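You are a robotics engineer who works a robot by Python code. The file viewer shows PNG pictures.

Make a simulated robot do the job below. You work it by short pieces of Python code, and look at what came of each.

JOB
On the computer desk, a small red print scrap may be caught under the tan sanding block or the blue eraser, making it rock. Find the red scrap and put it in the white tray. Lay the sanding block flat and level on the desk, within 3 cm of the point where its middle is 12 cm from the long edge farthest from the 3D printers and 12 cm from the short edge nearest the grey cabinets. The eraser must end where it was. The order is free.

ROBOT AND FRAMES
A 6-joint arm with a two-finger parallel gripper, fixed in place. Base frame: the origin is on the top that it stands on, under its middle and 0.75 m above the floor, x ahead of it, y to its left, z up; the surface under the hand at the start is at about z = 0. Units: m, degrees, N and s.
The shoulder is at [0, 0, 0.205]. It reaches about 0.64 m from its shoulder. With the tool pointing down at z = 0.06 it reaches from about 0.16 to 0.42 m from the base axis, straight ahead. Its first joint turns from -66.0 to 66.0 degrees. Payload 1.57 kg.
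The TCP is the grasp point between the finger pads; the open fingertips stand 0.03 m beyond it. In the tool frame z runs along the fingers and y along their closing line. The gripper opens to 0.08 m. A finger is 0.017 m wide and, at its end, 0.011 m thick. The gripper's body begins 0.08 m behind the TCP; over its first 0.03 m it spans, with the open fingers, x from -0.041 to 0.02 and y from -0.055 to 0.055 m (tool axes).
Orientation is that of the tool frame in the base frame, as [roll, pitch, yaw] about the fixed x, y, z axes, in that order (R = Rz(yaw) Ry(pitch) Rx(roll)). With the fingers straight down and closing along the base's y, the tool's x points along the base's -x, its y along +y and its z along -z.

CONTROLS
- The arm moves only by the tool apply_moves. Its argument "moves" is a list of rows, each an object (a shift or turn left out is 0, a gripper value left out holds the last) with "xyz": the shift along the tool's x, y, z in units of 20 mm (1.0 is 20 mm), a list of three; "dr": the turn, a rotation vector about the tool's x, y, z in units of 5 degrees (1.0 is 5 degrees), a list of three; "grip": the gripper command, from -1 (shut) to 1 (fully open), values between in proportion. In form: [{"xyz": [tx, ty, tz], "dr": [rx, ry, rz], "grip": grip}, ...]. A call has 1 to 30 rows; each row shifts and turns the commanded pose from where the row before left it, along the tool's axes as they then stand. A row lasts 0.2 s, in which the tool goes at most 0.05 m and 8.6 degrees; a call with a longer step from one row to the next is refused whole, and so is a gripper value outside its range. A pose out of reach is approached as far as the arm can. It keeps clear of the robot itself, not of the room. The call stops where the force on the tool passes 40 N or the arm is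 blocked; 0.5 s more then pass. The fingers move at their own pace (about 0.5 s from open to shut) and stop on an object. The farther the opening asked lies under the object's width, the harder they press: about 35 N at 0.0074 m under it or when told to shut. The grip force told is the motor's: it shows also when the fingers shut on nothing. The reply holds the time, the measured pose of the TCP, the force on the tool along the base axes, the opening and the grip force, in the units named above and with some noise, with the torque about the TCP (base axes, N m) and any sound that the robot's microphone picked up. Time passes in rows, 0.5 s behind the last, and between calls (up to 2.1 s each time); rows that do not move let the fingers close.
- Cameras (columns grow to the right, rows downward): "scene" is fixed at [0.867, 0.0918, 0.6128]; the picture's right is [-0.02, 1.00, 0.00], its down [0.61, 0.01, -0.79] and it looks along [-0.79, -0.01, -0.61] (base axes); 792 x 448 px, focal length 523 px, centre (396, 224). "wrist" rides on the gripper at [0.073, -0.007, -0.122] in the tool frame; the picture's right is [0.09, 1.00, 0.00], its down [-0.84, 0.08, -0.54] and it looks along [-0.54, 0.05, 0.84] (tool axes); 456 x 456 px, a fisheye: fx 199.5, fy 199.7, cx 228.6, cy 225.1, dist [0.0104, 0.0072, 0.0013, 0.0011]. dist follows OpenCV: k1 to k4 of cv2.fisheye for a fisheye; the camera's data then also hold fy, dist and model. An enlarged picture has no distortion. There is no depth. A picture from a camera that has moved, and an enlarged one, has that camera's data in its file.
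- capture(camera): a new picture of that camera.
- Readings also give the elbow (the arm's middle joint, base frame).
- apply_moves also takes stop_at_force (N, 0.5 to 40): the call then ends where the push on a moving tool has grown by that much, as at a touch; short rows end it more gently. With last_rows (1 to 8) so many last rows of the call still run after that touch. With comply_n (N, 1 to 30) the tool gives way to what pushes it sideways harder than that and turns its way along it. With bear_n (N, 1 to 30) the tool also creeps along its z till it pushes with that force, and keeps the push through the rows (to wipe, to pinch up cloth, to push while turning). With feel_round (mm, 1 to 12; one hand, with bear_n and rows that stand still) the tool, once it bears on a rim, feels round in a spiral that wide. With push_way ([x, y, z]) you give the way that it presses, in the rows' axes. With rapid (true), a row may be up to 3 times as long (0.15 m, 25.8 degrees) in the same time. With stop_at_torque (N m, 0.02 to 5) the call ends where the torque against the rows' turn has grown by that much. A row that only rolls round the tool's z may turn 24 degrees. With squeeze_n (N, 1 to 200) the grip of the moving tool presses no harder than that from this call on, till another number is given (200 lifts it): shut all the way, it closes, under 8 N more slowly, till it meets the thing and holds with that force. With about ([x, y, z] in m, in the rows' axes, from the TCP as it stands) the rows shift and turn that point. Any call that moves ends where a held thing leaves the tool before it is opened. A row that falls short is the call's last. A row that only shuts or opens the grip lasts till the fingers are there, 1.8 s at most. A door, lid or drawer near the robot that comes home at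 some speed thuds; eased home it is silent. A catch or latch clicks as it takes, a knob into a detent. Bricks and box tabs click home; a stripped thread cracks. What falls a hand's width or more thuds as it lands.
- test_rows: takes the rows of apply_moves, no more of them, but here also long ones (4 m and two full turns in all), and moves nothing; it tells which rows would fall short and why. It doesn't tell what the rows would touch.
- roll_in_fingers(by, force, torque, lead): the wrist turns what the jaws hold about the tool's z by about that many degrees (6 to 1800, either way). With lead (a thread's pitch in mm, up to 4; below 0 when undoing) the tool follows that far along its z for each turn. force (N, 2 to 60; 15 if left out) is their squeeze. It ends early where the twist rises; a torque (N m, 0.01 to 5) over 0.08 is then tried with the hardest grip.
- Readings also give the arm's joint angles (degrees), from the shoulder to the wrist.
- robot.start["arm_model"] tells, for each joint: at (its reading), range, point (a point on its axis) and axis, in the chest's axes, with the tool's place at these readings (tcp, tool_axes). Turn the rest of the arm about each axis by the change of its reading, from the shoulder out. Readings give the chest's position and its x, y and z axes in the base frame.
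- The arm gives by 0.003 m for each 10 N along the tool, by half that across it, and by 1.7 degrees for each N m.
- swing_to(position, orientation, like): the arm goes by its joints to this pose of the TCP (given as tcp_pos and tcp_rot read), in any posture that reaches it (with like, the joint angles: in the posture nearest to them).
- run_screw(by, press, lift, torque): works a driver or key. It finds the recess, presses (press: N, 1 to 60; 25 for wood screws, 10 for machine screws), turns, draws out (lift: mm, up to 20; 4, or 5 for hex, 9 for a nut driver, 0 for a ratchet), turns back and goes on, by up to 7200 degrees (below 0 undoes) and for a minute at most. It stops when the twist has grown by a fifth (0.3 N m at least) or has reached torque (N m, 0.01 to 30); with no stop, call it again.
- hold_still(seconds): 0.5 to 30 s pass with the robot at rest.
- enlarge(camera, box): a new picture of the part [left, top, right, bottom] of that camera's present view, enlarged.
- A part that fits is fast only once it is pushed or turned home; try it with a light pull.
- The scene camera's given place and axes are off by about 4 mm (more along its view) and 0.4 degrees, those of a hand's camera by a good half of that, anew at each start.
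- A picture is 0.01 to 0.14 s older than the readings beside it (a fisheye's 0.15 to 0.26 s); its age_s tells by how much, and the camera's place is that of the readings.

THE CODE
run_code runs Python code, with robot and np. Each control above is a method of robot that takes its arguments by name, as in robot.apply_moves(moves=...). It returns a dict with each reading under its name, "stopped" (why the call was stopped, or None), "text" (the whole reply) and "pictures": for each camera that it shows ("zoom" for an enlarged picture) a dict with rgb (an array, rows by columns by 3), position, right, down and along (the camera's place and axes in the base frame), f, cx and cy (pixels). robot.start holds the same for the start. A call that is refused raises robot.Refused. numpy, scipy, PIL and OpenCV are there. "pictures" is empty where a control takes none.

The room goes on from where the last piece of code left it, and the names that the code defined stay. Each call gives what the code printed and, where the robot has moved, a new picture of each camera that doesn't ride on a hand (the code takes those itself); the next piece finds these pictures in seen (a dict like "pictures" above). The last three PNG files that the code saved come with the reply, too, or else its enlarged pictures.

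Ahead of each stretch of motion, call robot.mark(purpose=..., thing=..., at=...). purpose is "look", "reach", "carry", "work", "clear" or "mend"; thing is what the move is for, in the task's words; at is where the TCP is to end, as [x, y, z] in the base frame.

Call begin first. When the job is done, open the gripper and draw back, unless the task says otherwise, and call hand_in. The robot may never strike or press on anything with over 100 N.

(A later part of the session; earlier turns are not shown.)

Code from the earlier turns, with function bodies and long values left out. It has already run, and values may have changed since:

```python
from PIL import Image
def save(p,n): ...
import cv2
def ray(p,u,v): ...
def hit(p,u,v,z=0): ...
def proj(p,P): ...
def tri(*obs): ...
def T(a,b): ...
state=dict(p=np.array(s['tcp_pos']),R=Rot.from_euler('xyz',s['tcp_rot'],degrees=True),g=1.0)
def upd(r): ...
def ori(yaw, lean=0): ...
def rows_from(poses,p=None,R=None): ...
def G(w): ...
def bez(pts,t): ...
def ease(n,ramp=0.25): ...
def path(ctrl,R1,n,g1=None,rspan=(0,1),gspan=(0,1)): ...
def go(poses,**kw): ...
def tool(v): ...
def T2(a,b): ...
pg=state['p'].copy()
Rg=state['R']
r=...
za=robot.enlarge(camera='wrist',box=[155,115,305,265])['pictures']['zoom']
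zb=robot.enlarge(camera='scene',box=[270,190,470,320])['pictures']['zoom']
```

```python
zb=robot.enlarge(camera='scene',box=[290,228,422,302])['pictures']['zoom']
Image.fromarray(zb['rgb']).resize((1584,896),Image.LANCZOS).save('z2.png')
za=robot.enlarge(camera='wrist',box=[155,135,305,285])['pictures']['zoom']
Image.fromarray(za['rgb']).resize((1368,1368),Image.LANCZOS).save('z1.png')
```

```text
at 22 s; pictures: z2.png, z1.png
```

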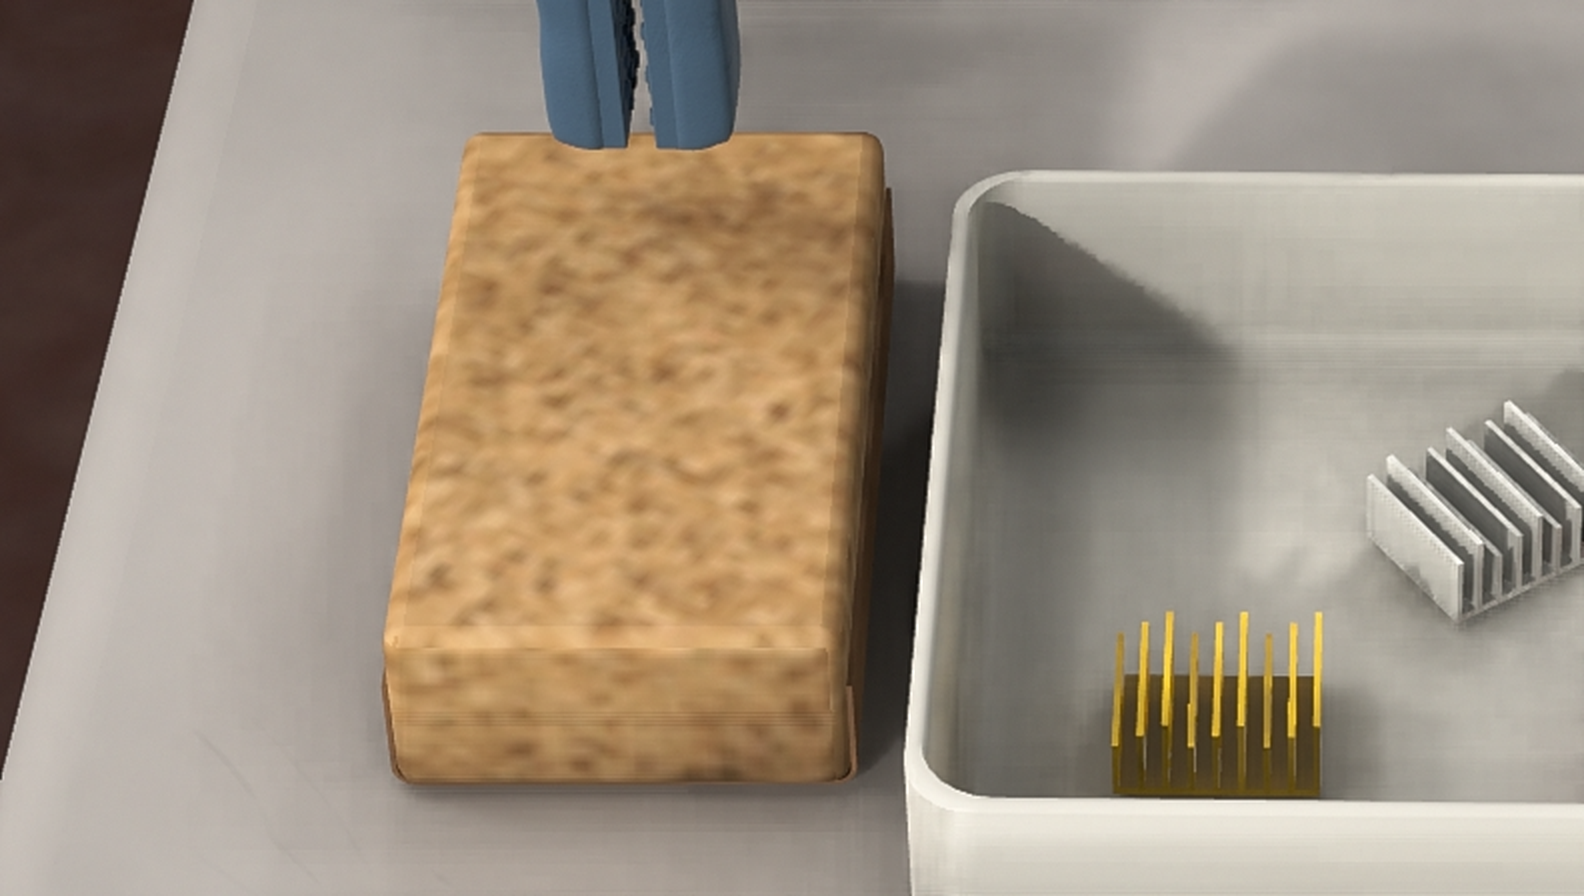

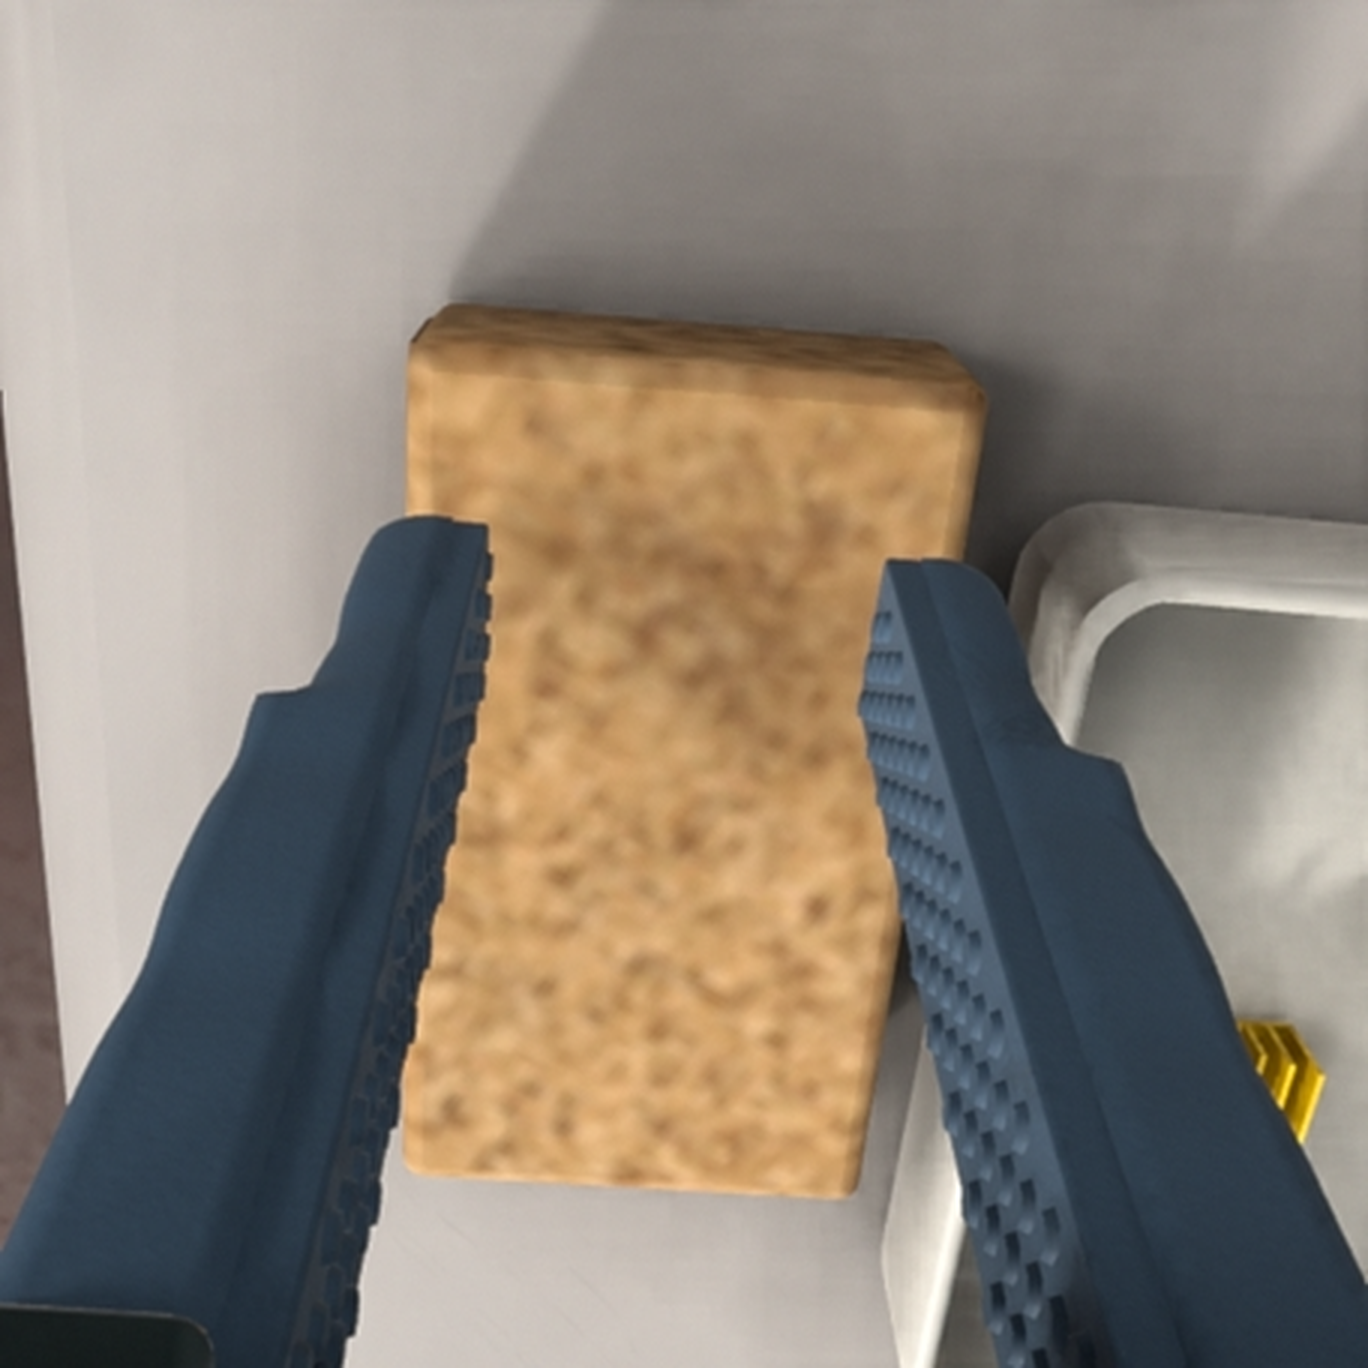

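```python
robot.mark(purpose='mend',thing='tan sanding block',at=[0.1535,-0.0123,0.034])
ps=[(a,b,G(0.075)) for a,b,_ in path([[0.156,-0.0123,0.079],[0.1535,-0.0123,0.068]],Rg,4)]
r=go(ps)
if r['grip_width']>0.072:
    r=go(path([[0.1535,-0.0123,0.035]],Rg,5),stop_at_force=5)
za=robot.enlarge(camera='wrist',box=[155,115,305,265])['pictures']['zoom']
Image.fromarray(za['rgb']).resize((912,912),Image.LANCZOS).save('z1.png')
zb=robot.enlarge(camera='scene',box=[290,205,422,279])['pictures']['zoom']; save(zb,'z2.png')
```

```text
time: 23.7
tcp_pos: [0.1519, -0.0132, 0.0682]
tcp_rot: [-179.9, -5.8, -179.9]
contact_force: [0.3, -0.3, -0.2]
torque: [-0.02, -0.01, -0.03]
grip_width: 0.0749
grasp_force: 0.1
joint angles: [-9.3, 5.1, 0.0, 141.0, 1.4, 39.6, 8.0]
elbow: [0.0416, 0.0049, 0.427]
joints allow a turn about the tool's z of: [160.0, -180.0]
chest position: [0.0008, 0.0002, 0.2055]
chest axes: [[1.0, 0.0, 0.0], [0.0, 1.0, 0.0], [0.0, 0.0, 1.0]]
time: 25.6
tcp_pos: [0.155, -0.012, 0.0346]
tcp_rot: [-179.9, -5.8, -179.9]
contact_force: [-0.7, 0.5, 0.5]
torque: [-0.03, 0.04, -0.03]
grip_width: 0.0749
grasp_force: 0.0
joint angles: [-9.3, 14.5, 0.0, 143.7, 1.9, 27.6, 7.5]
elbow: [0.0804, 0.0153, 0.4197]
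joints allow a turn about the tool's z of: [160.0, -180.0]
chest position: [0.0008, 0.0002, 0.2055]
chest axes: [[1.0, 0.0, 0.0], [0.0, 1.0, 0.0], [0.0, 0.0, 1.0]]
at 26 s; pictures: scene, z1.png, z2.png
```

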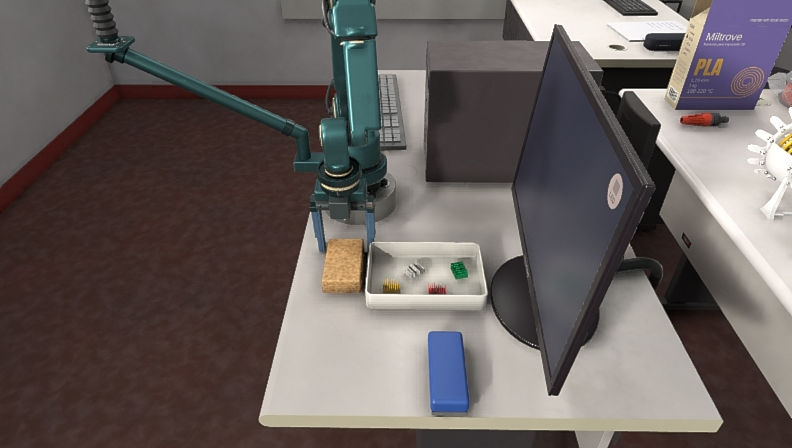

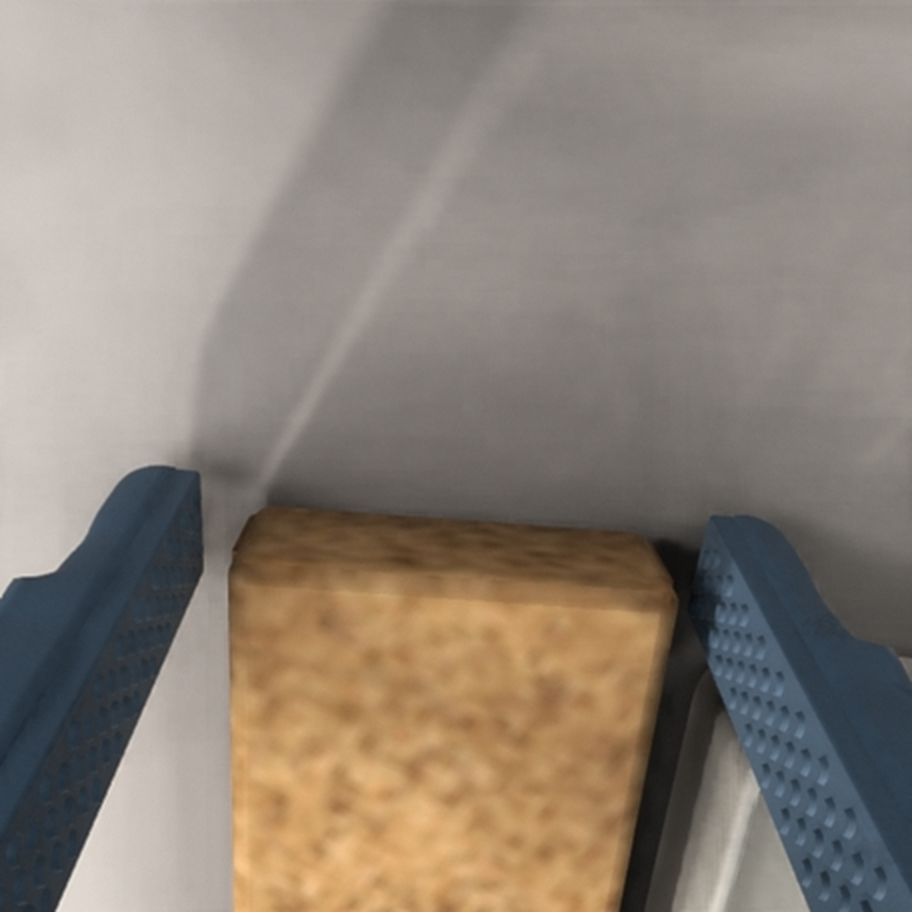

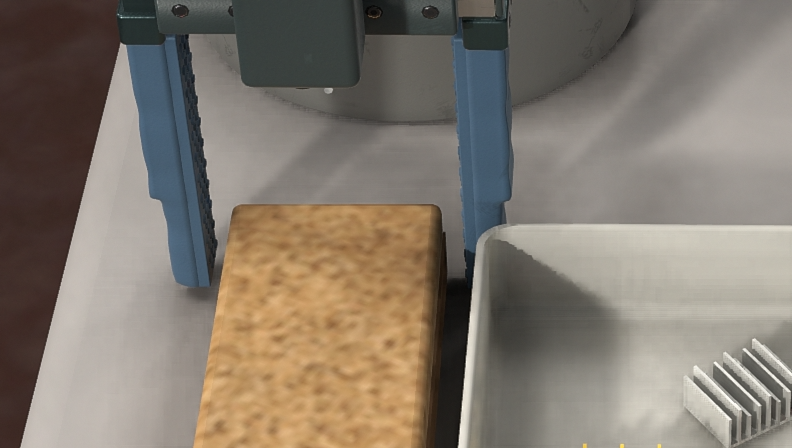

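```python
r=go([(state['p'],state['R'],-1)])
p=state['p'].copy()
robot.mark(purpose='mend',thing='tan sanding block',at=(p+[0,-0.016,0]).tolist())
if r['grip_width']>0.052:
    r=go(path([p+[0,-0.016,0.0003]],state['R'],4))
za=robot.enlarge(camera='wrist',box=[150,160,310,320])['pictures']['zoom']
Image.fromarray(za['rgb']).resize((912,912),Image.LANCZOS).save('z1.png')
zb=robot.enlarge(camera='scene',box=[290,228,422,302])['pictures']['zoom']
Image.fromarray(zb['rgb']).resize((1584,896),Image.LANCZOS).save('z2.png')
```

```text
time: 26.5
tcp_pos: [0.1552, -0.0119, 0.0345]
tcp_rot: [-179.8, -5.8, -179.9]
contact_force: [0.0, 0.1, -0.3]
mean force: [0.04, -0.24, 0.18]
torque: [0.01, -0.01, 0.0]
grip_width: 0.0609
grasp_force: 35.1
joint angles: [-9.4, 14.5, 0.0, 143.7, 1.9, 27.5, 7.5]
elbow: [0.0779, 0.0117, 0.4202]
joints allow a turn about the tool's z of: [160.0, -180.0]
chest position: [0.0008, 0.0002, 0.2055]
chest axes: [[1.0, 0.0, 0.0], [0.0, 1.0, 0.0], [0.0, 0.0, 1.0]]
time: 27.8
tcp_pos: [0.1533, -0.0269, 0.0348]
tcp_rot: [-179.9, -5.8, -179.8]
contact_force: [0.2, 0.1, -0.3]
torque: [0.01, 0.0, -0.01]
grip_width: 0.0609
grasp_force: 34.7
joint angles: [-4.4, 14.8, 0.0, 143.4, 0.8, 27.6, 3.5]
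elbow: [0.0844, 0.006, 0.4193]
joints allow a turn about the tool's z of: [170.0, -170.0]
chest position: [0.0008, 0.0002, 0.2055]
chest axes: [[1.0, 0.0, 0.0], [0.0, 1.0, 0.0], [0.0, 0.0, 1.0]]
at 28 s; pictures: scene, z1.png, z2.png
```

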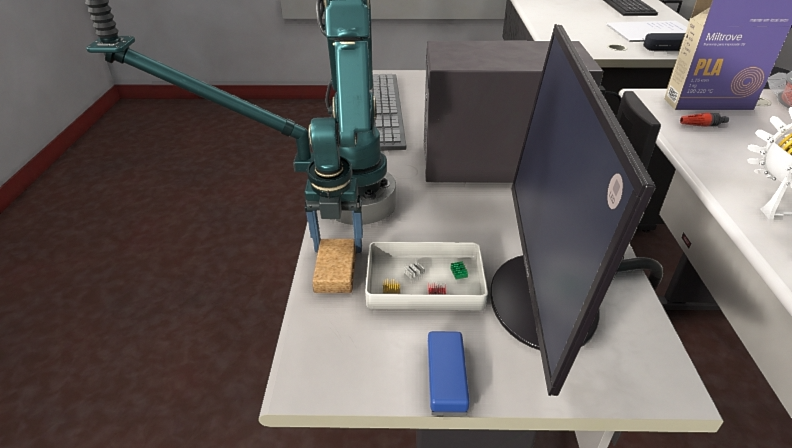

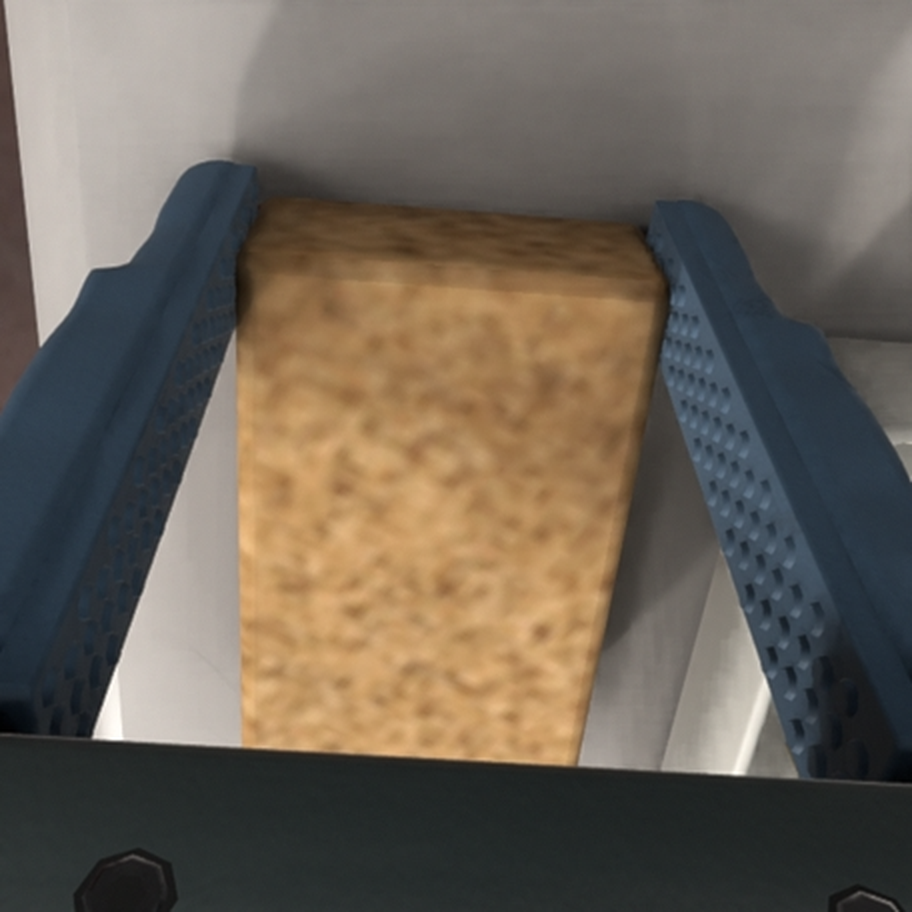

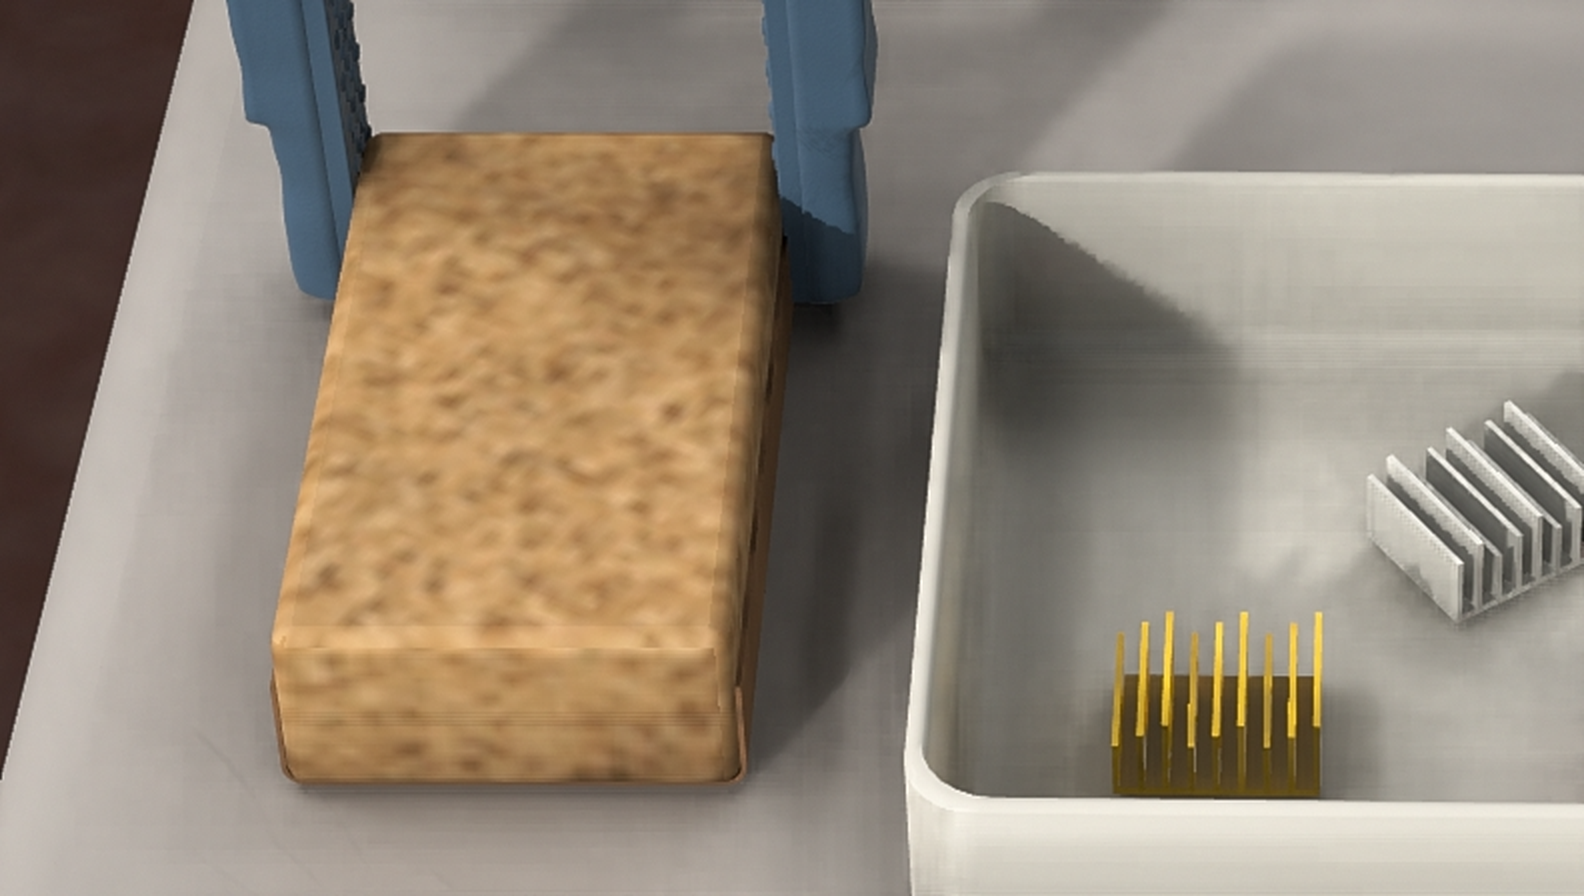

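```python
cs=np.array([hit(zb,u/2,v/2,0.026) for u,v in [(368,133),(777,135),(274,640),(730,642)]]); print(cs,cs.mean(0))
robot.mark(purpose='mend',thing='tan sanding block',at=[0.202,-0.027,0.034])
r=go([(state['p'],state['R'],G(0.072))])
r=go(path([[0.2015,-0.0272,0.0342]],ori(180),6))
if r['stopped'] is None:
    r=go([(state['p'],state['R'],-1)])
zb=robot.enlarge(camera='scene',box=[290,228,422,302])['pictures']['zoom']; save(zb,'z2.png')
```

```text
[[ 0.1479 -0.0532  0.026 ]
 [ 0.1474  0.0074  0.026 ]
 [ 0.2559 -0.0519  0.026 ]
 [ 0.2553  0.0095  0.026 ]] [ 0.2016 -0.0221  0.026 ]
time: 28.4
tcp_pos: [0.1533, -0.0271, 0.0347]
tcp_rot: [-179.8, -5.8, -179.8]
contact_force: [0.4, 1.0, -0.1]
mean force: [-0.06, 0.05, 0.04]
torque: [-0.01, -0.03, 0.02]
grip_width: 0.0714
grasp_force: 0.0
joint angles: [-4.4, 14.8, 0.0, 143.4, 0.8, 27.6, 3.5]
elbow: [0.0844, 0.006, 0.4193]
joints allow a turn about the tool's z of: [170.0, -170.0]
chest position: [0.0008, 0.0002, 0.2055]
chest axes: [[1.0, 0.0, 0.0], [0.0, 1.0, 0.0], [0.0, 0.0, 1.0]]
time: 30.1
tcp_pos: [0.203, -0.0288, 0.0343]
tcp_rot: [-180.0, 0.1, -180.0]
contact_force: [-0.3, 0.5, 0.2]
torque: [0.01, -0.02, 0.02]
grip_width: 0.0714
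grasp_force: 0.1
joint angles: [-3.4, 18.9, 0.0, 135.7, 0.1, 25.3, 3.3]
elbow: [0.0933, 0.0063, 0.4146]
joints allow a turn about the tool's z of: [170.0, -170.0]
chest position: [0.0008, 0.0002, 0.2055]
chest axes: [[1.0, 0.0, 0.0], [0.0, 1.0, 0.0], [0.0, 0.0, 1.0]]
time: 31.1
tcp_pos: [0.2031, -0.0287, 0.0344]
tcp_rot: [-180.0, 0.1, -179.9]
contact_force: [-0.4, -0.3, -0.7]
mean force: [0.2, 0.05, 0.04]
torque: [0.0, -0.01, 0.0]
grip_width: 0.0608
grasp_force: 35.7
joint angles: [-3.4, 18.9, 0.0, 135.7, 0.0, 25.4, 3.4]
elbow: [0.0933, 0.0063, 0.4146]
joints allow a turn about the tool's z of: [170.0, -170.0]
chest position: [0.0008, 0.0002, 0.2055]
chest axes: [[1.0, 0.0, 0.0], [0.0, 1.0, 0.0], [0.0, 0.0, 1.0]]
at 31 s; pictures: scene, z2.png
```

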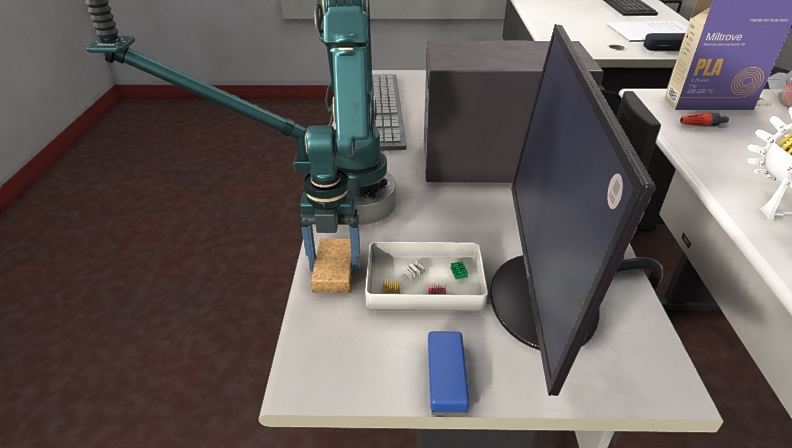

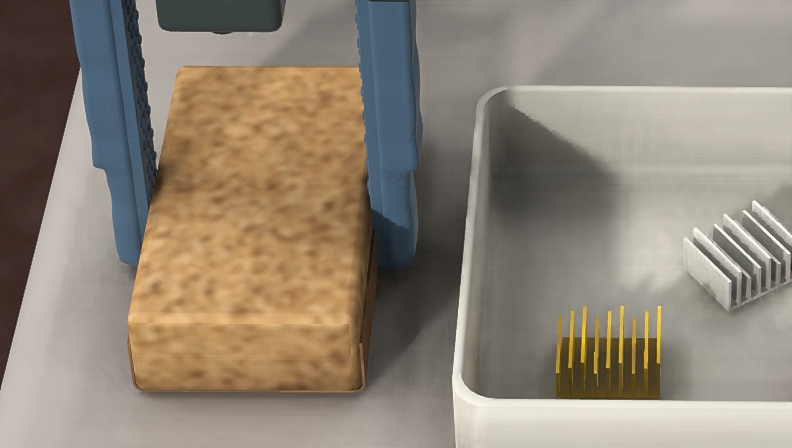

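```python
robot.mark(purpose='carry',thing='tan sanding block',at=[0.363,0.023,0.034])
ps=path([[0.203,-0.029,0.08],[0.30,-0.04,0.085],[0.372,-0.02,0.085],[0.364,0.023,0.08],[0.363,0.023,0.042]],ori(180),15)
print(np.array([p[0] for p in ps]))
r=go(ps)
if r['stopped'] is None and r['grip_width']>0.055:
    p=state['p'].copy()
    r=go([([p[0],p[1],z],state['R']) for z in (0.0385,0.036,0.0345,0.0335)],stop_at_force=3)
zb=robot.enlarge(camera='scene',box=[250,285,500,435])['pictures']['zoom']; save(zb,'z2.png')
```

```text
[[ 0.2034 -0.0288  0.0387]
 [ 0.2066 -0.0291  0.0473]
 [ 0.2162 -0.0298  0.0575]
 [ 0.2324 -0.0303  0.0662]
 [ 0.2499 -0.0301  0.072 ]
 [ 0.2678 -0.029   0.0759]
 [ 0.2859 -0.0268  0.0786]
 [ 0.3039 -0.0233  0.0801]
 [ 0.3216 -0.0181  0.0805]
 [ 0.3384 -0.0107  0.0794]
 [ 0.3529 -0.0002  0.0757]
 [ 0.3619  0.0129  0.0668]
 [ 0.3634  0.0206  0.0552]
 [ 0.3631  0.0228  0.0463]
 [ 0.363   0.023   0.042 ]]
time: 34.5
tcp_pos: [0.3624, 0.0222, 0.0415]
tcp_rot: [-180.0, 0.1, -179.9]
contact_force: [0.0, -0.3, -1.0]
torque: [0.01, 0.01, 0.01]
grip_width: 0.0608
grasp_force: 35.1
joint angles: [-10.0, 48.4, 0.0, 73.5, 0.0, 58.1, 9.9]
elbow: [0.1812, 0.0324, 0.3422]
joints allow a turn about the tool's z of: [160.0, -180.0]
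chest position: [0.0008, 0.0002, 0.2055]
chest axes: [[1.0, 0.0, 0.0], [0.0, 1.0, 0.0], [0.0, 0.0, 1.0]]
time: 35.8
tcp_pos: [0.3629, 0.0232, 0.0332]
tcp_rot: [-180.0, 0.1, -179.9]
contact_force: [0.5, -0.4, -0.8]
torque: [0.04, -0.02, -0.03]
grip_width: 0.0608
grasp_force: 34.9
joint angles: [-10.2, 49.1, 0.0, 74.4, 0.0, 56.3, 10.1]
elbow: [0.1849, 0.0363, 0.3334]
joints allow a turn about the tool's z of: [160.0, -180.0]
chest position: [0.0008, 0.0002, 0.2055]
chest axes: [[1.0, 0.0, 0.0], [0.0, 1.0, 0.0], [0.0, 0.0, 1.0]]
at 36 s; pictures: scene, z2.png
```

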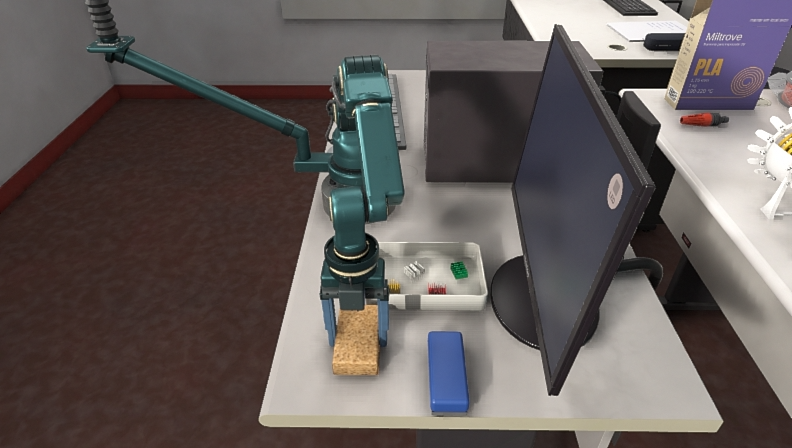

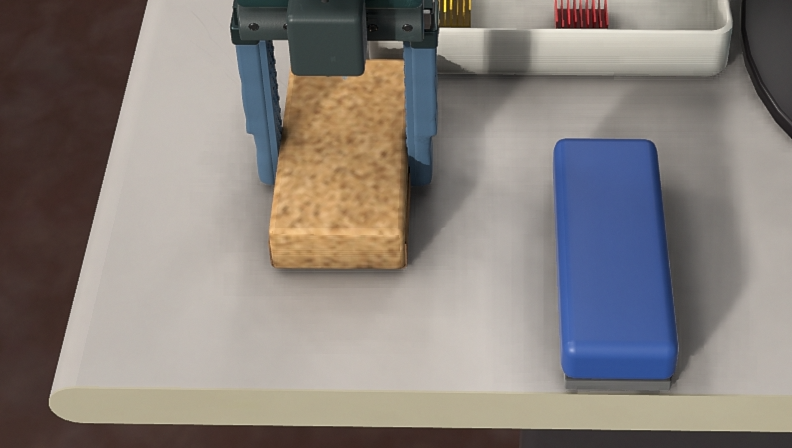

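```python
p=state['p'].copy()
r=go([(p+[0,0,-d],state['R']) for d in (0.0008,0.0015,0.0022)],stop_at_force=2)
```

```text
time: 37.1
tcp_pos: [0.3639, 0.0228, 0.0332]
tcp_rot: [-180.0, 0.1, -179.9]
contact_force: [0.4, -0.2, 0.8]
torque: [0.01, 0.0, 0.01]
grip_width: 0.0608
grasp_force: 35.0
joint angles: [-10.0, 49.3, 0.0, 74.3, -0.1, 56.3, 10.0]
elbow: [0.182, 0.0317, 0.3368]
joints allow a turn about the tool's z of: [160.0, -180.0]
chest position: [0.0008, 0.0002, 0.2055]
chest axes: [[1.0, 0.0, 0.0], [0.0, 1.0, 0.0], [0.0, 0.0, 1.0]]
stopped in row 3: the force on the tool changed by as much as was asked; the commanded pose now lies on the row's line, as far along as the tool got
at 37 s; pictures: scene
```

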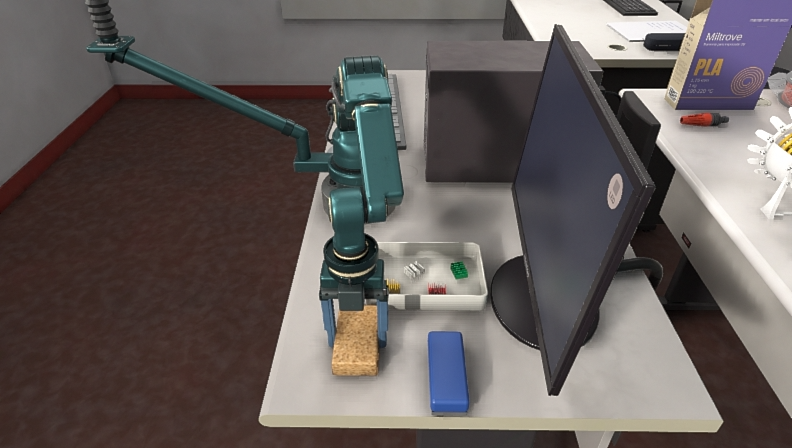

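```python
robot.mark(purpose='clear',thing='tan sanding block',at=[0.32,0.023,0.17])
r=go([(state['p'],state['R'],1.0)])
r=go(path([[0.364,0.023,0.12],[0.32,0.023,0.17]],ori(180),7))
zb=robot.enlarge(camera='scene',box=[250,285,500,435])['pictures']['zoom']
Image.fromarray(zb['rgb']).resize((1584,896),Image.LANCZOS).save('z2.png')
za=robot.enlarge(camera='wrist',box=[140,90,380,330])['pictures']['zoom']
Image.fromarray(za['rgb']).resize((1368,1368),Image.LANCZOS).save('z1.png')
```

```text
time: 37.5
tcp_pos: [0.3639, 0.0227, 0.0332]
tcp_rot: [-180.0, 0.1, -179.9]
contact_force: [-0.2, -0.9, 0.3]
mean force: [0.17, 0.04, -0.06]
torque: [0.02, -0.03, -0.01]
grip_width: 0.0795
grasp_force: 0.0
joint angles: [-10.0, 49.3, 0.0, 74.3, -0.1, 56.3, 10.0]
elbow: [0.182, 0.0317, 0.3368]
joints allow a turn about the tool's z of: [160.0, -180.0]
chest position: [0.0008, 0.0002, 0.2055]
chest axes: [[1.0, 0.0, 0.0], [0.0, 1.0, 0.0], [0.0, 0.0, 1.0]]
time: 39.3
tcp_pos: [0.3199, 0.0235, 0.1698]
tcp_rot: [180.0, -0.2, 179.6]
contact_force: [-0.2, -0.3, 0.8]
torque: [-0.01, -0.01, 0.04]
grip_width: 0.0795
grasp_force: 0.1
joint angles: [-11.5, 27.2, 0.0, 73.3, 0.0, 79.7, 11.9]
elbow: [0.1212, 0.0254, 0.3962]
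joints allow a turn about the tool's z of: [160.0, -180.0]
chest position: [0.0008, 0.0002, 0.2055]
chest axes: [[1.0, 0.0, 0.0], [0.0, 1.0, 0.0], [0.0, 0.0, 1.0]]
at 39 s; pictures: scene, z2.png, z1.png
```

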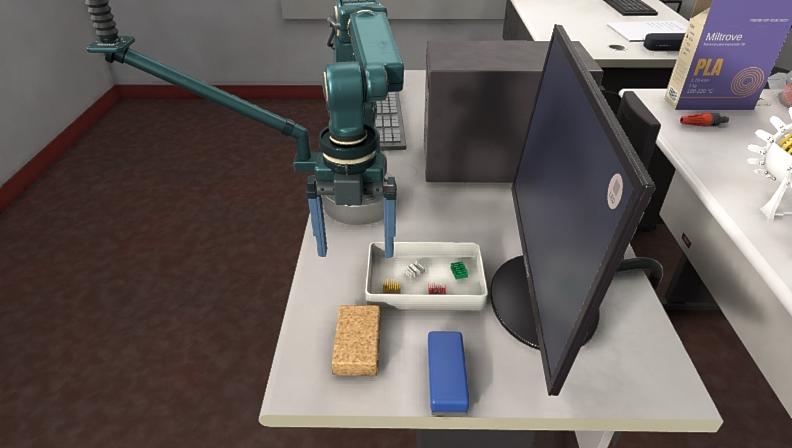

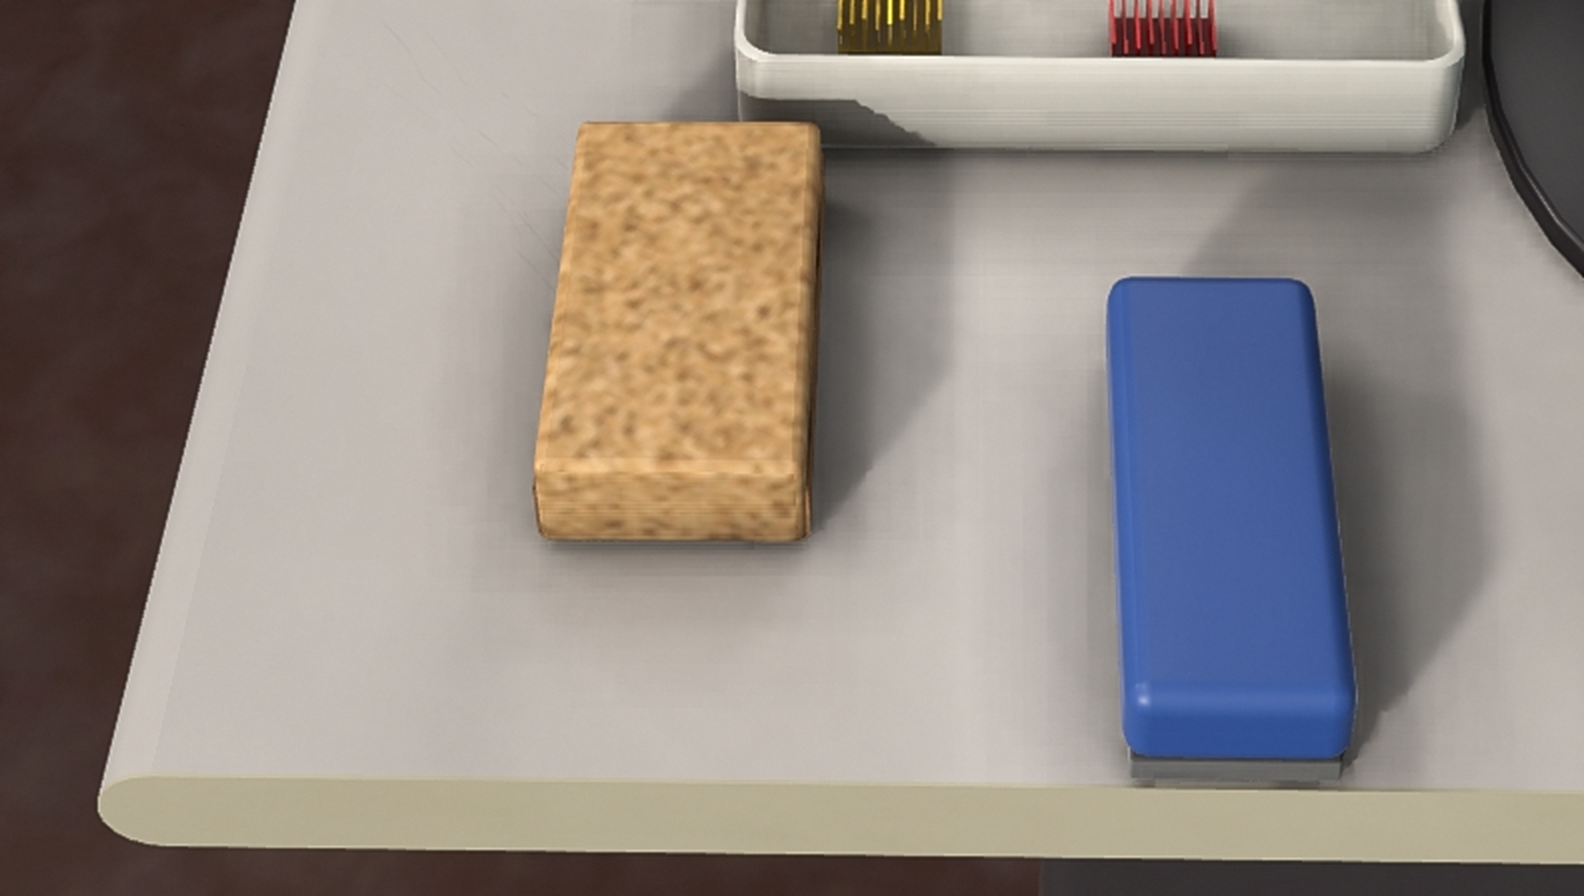

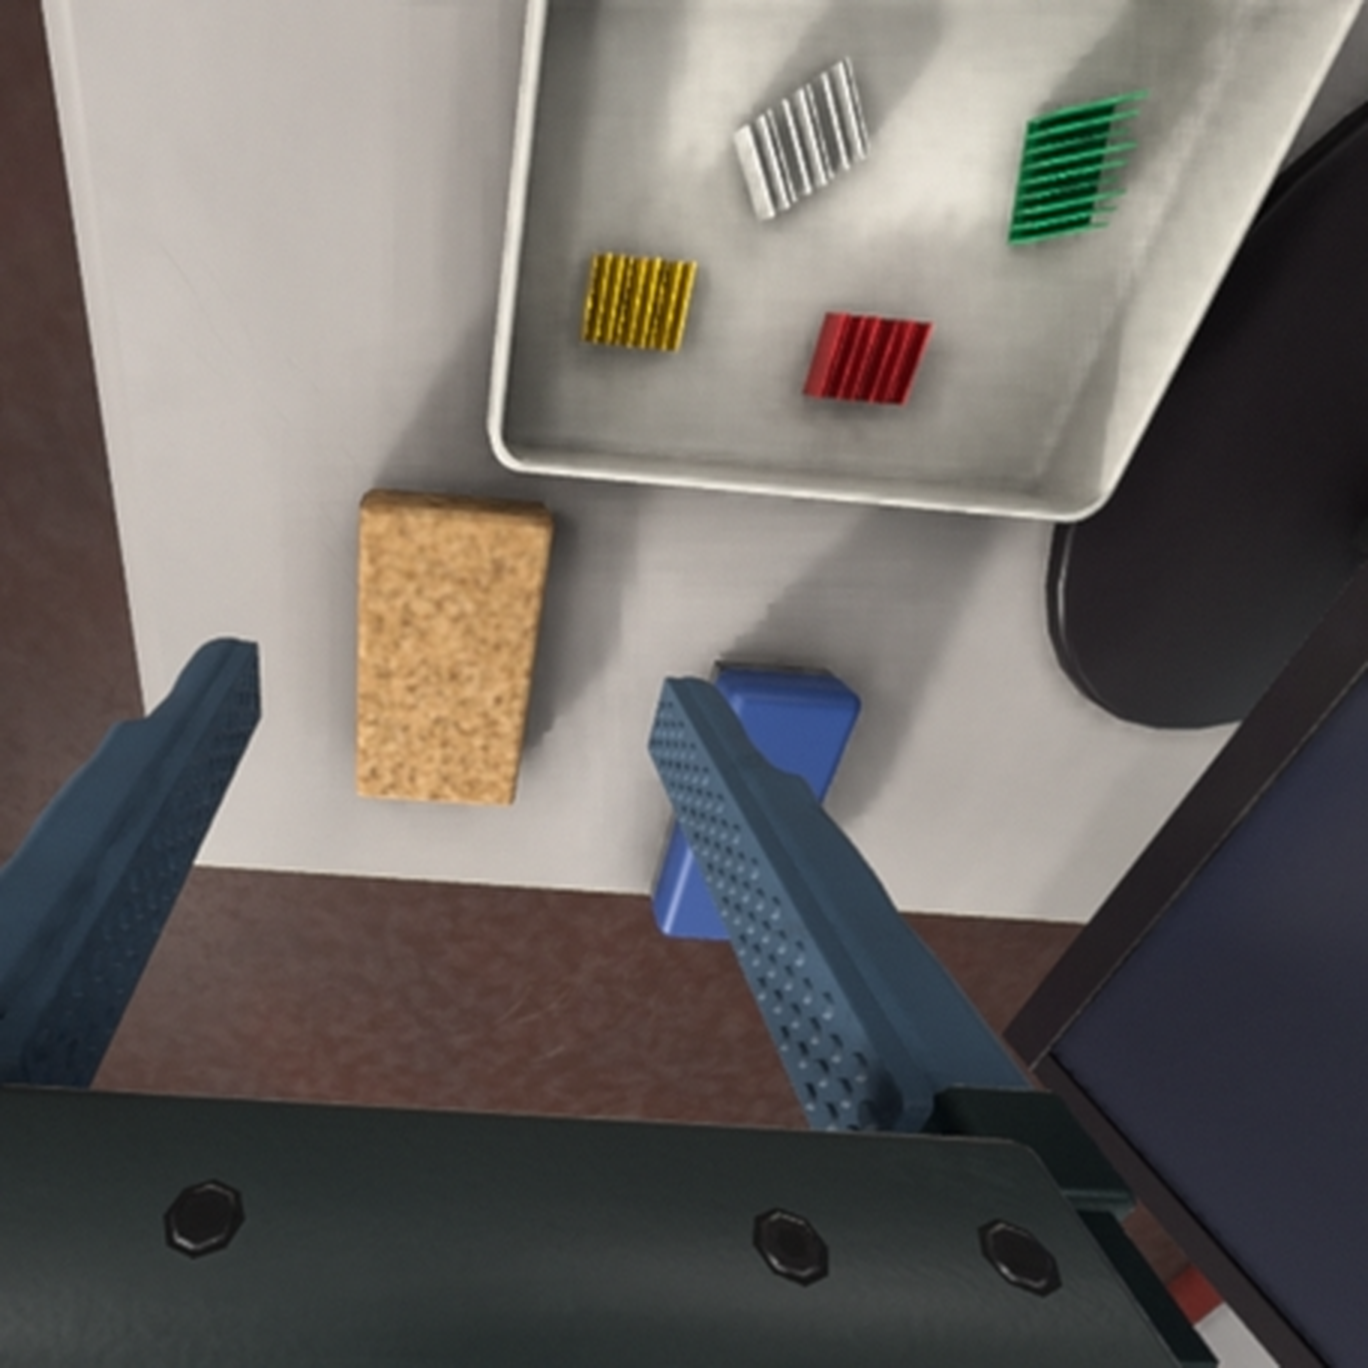

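```python
pairs=[((579,124),(363,504)),((819,125),(550,518)),((536,466),(358,796)),((803,469),(513,804))]
for a,b in pairs: print(T2(a,b))
c=np.mean([hit(zb,a[0]/2,a[1]/2,0.026) for a,b in pairs],0)
print(c,'to short edge',hit(zb,670/2,783/2)[0]-c[0],'to long edge',c[1]-hit(zb,200/2,385/2,-0.009)[1])
```

```text
(array([ 0.305 , -0.0049,  0.0212]), array([0.0006, 0.0006]))
(array([0.3043, 0.0574, 0.021 ]), array([0.0002, 0.0002]))
(array([ 0.4169, -0.0036,  0.0266]), array([0.0011, 0.0011]))
(array([0.4162, 0.0585, 0.0257]), array([0.0001, 0.0001]))
[0.3629 0.0276 0.026 ] to short edge 0.1173151216303791 to long edge 0.12222980080004128
at 39 s; pictures: none, as the robot has not moved
```

```python
print([hit(zb,a[0]/2,a[1]/2,0.026) for a,b in pairs], hit(zb,670/2,541/2,0))
zb=robot.enlarge(camera='scene',box=[290,300,422,380])['pictures']['zoom']
Image.fromarray(zb['rgb']).resize((1584,896),Image.LANCZOS).save('z2.png')
w=robot.capture(camera='wrist')['pictures']['wrist']; c=proj(w,[0.36,0.027,0.02])
za=robot.enlarge(camera='wrist',box=[int(c[0]-44),int(c[1]-44),int(c[0]+44),int(c[1]+44)])['pictures']['zoom']
ims=[]
for p,k,n in((zb,2,'z2.png'),(za,3,'z1.png')):
    im=cv2.resize(p['rgb'],None,fx=k,fy=k,interpolation=cv2.INTER_CUBIC)
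    Image.fromarray(im).save(n)
```

```text
[array([ 0.3096, -0.0036,  0.026 ]), array([0.309 , 0.0579, 0.026 ]), array([ 0.4165, -0.0026,  0.026 ]), array([0.4164, 0.0586, 0.026 ])] [0.4174 0.027  0.    ]
at 39 s; pictures: z2.png, z1.png
```

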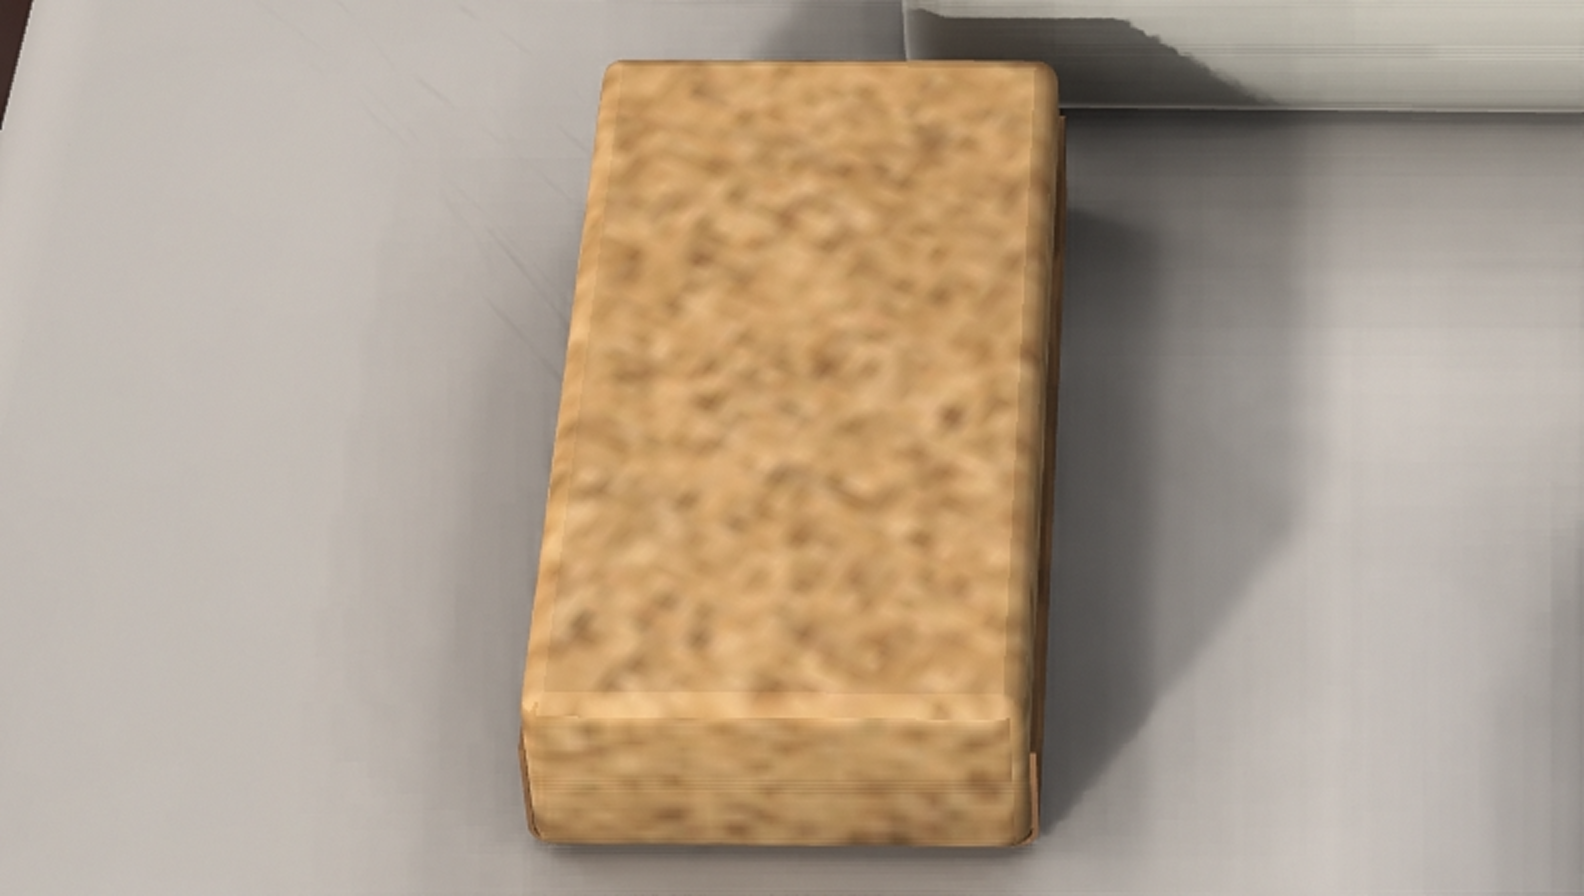

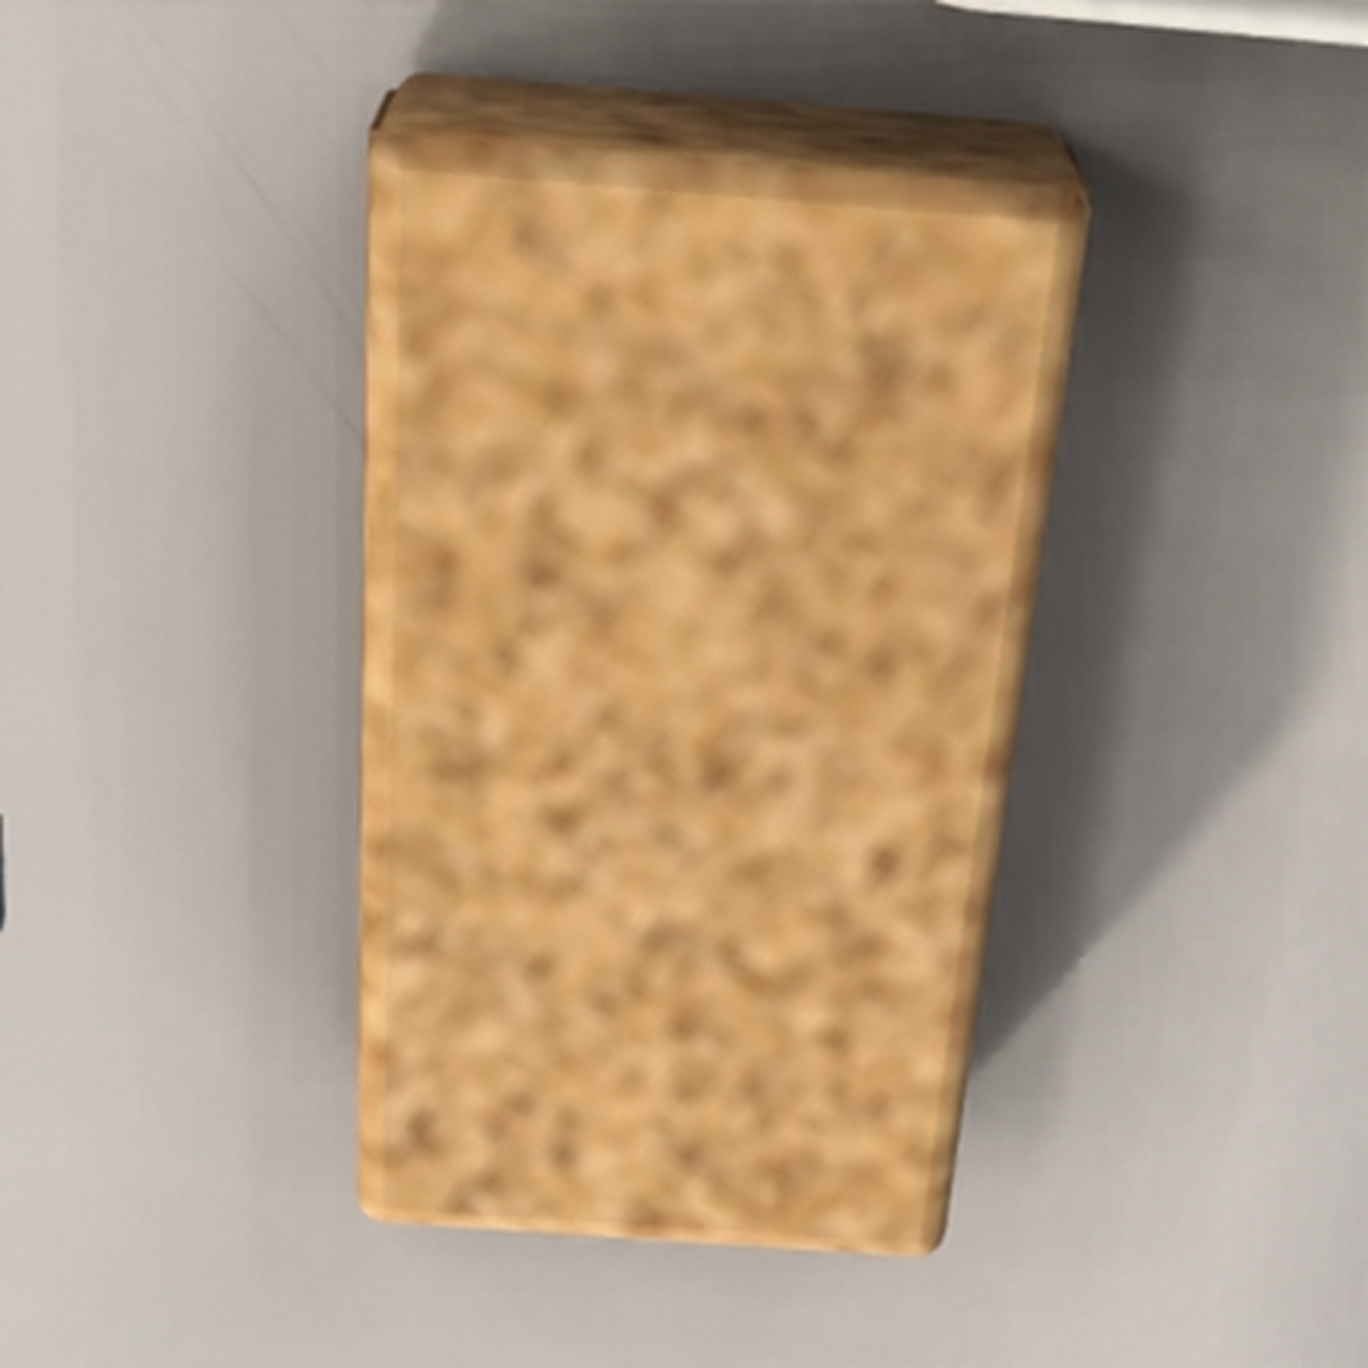

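```python
for a,b in [((697,92),(528,236)),((931,145),(887,367)),((703,257),(543,570)),((951,415),(884,862)),((583,627),(423,1132)),((919,539),(835,1038)),((699,637),(563,1148))]: print(T2(a,b))
```

```text
(array([0.3123, 0.0085, 0.0237]), array([0.0006, 0.0006]))
(array([0.3214, 0.0416, 0.0235]), array([0., 0.]))
(array([0.343 , 0.0118, 0.0248]), array([0.0009, 0.0009]))
(array([0.3702, 0.0469, 0.026 ]), array([0.0001, 0.0001]))
(array([0.4052, 0.0024, 0.0269]), array([0.001, 0.001]))
(array([0.3905, 0.044 , 0.0264]), array([0.0001, 0.0001]))
(array([0.4062, 0.0171, 0.0265]), array([0.0007, 0.0007]))
at 39 s; pictures: none, as the robot has not moved
```

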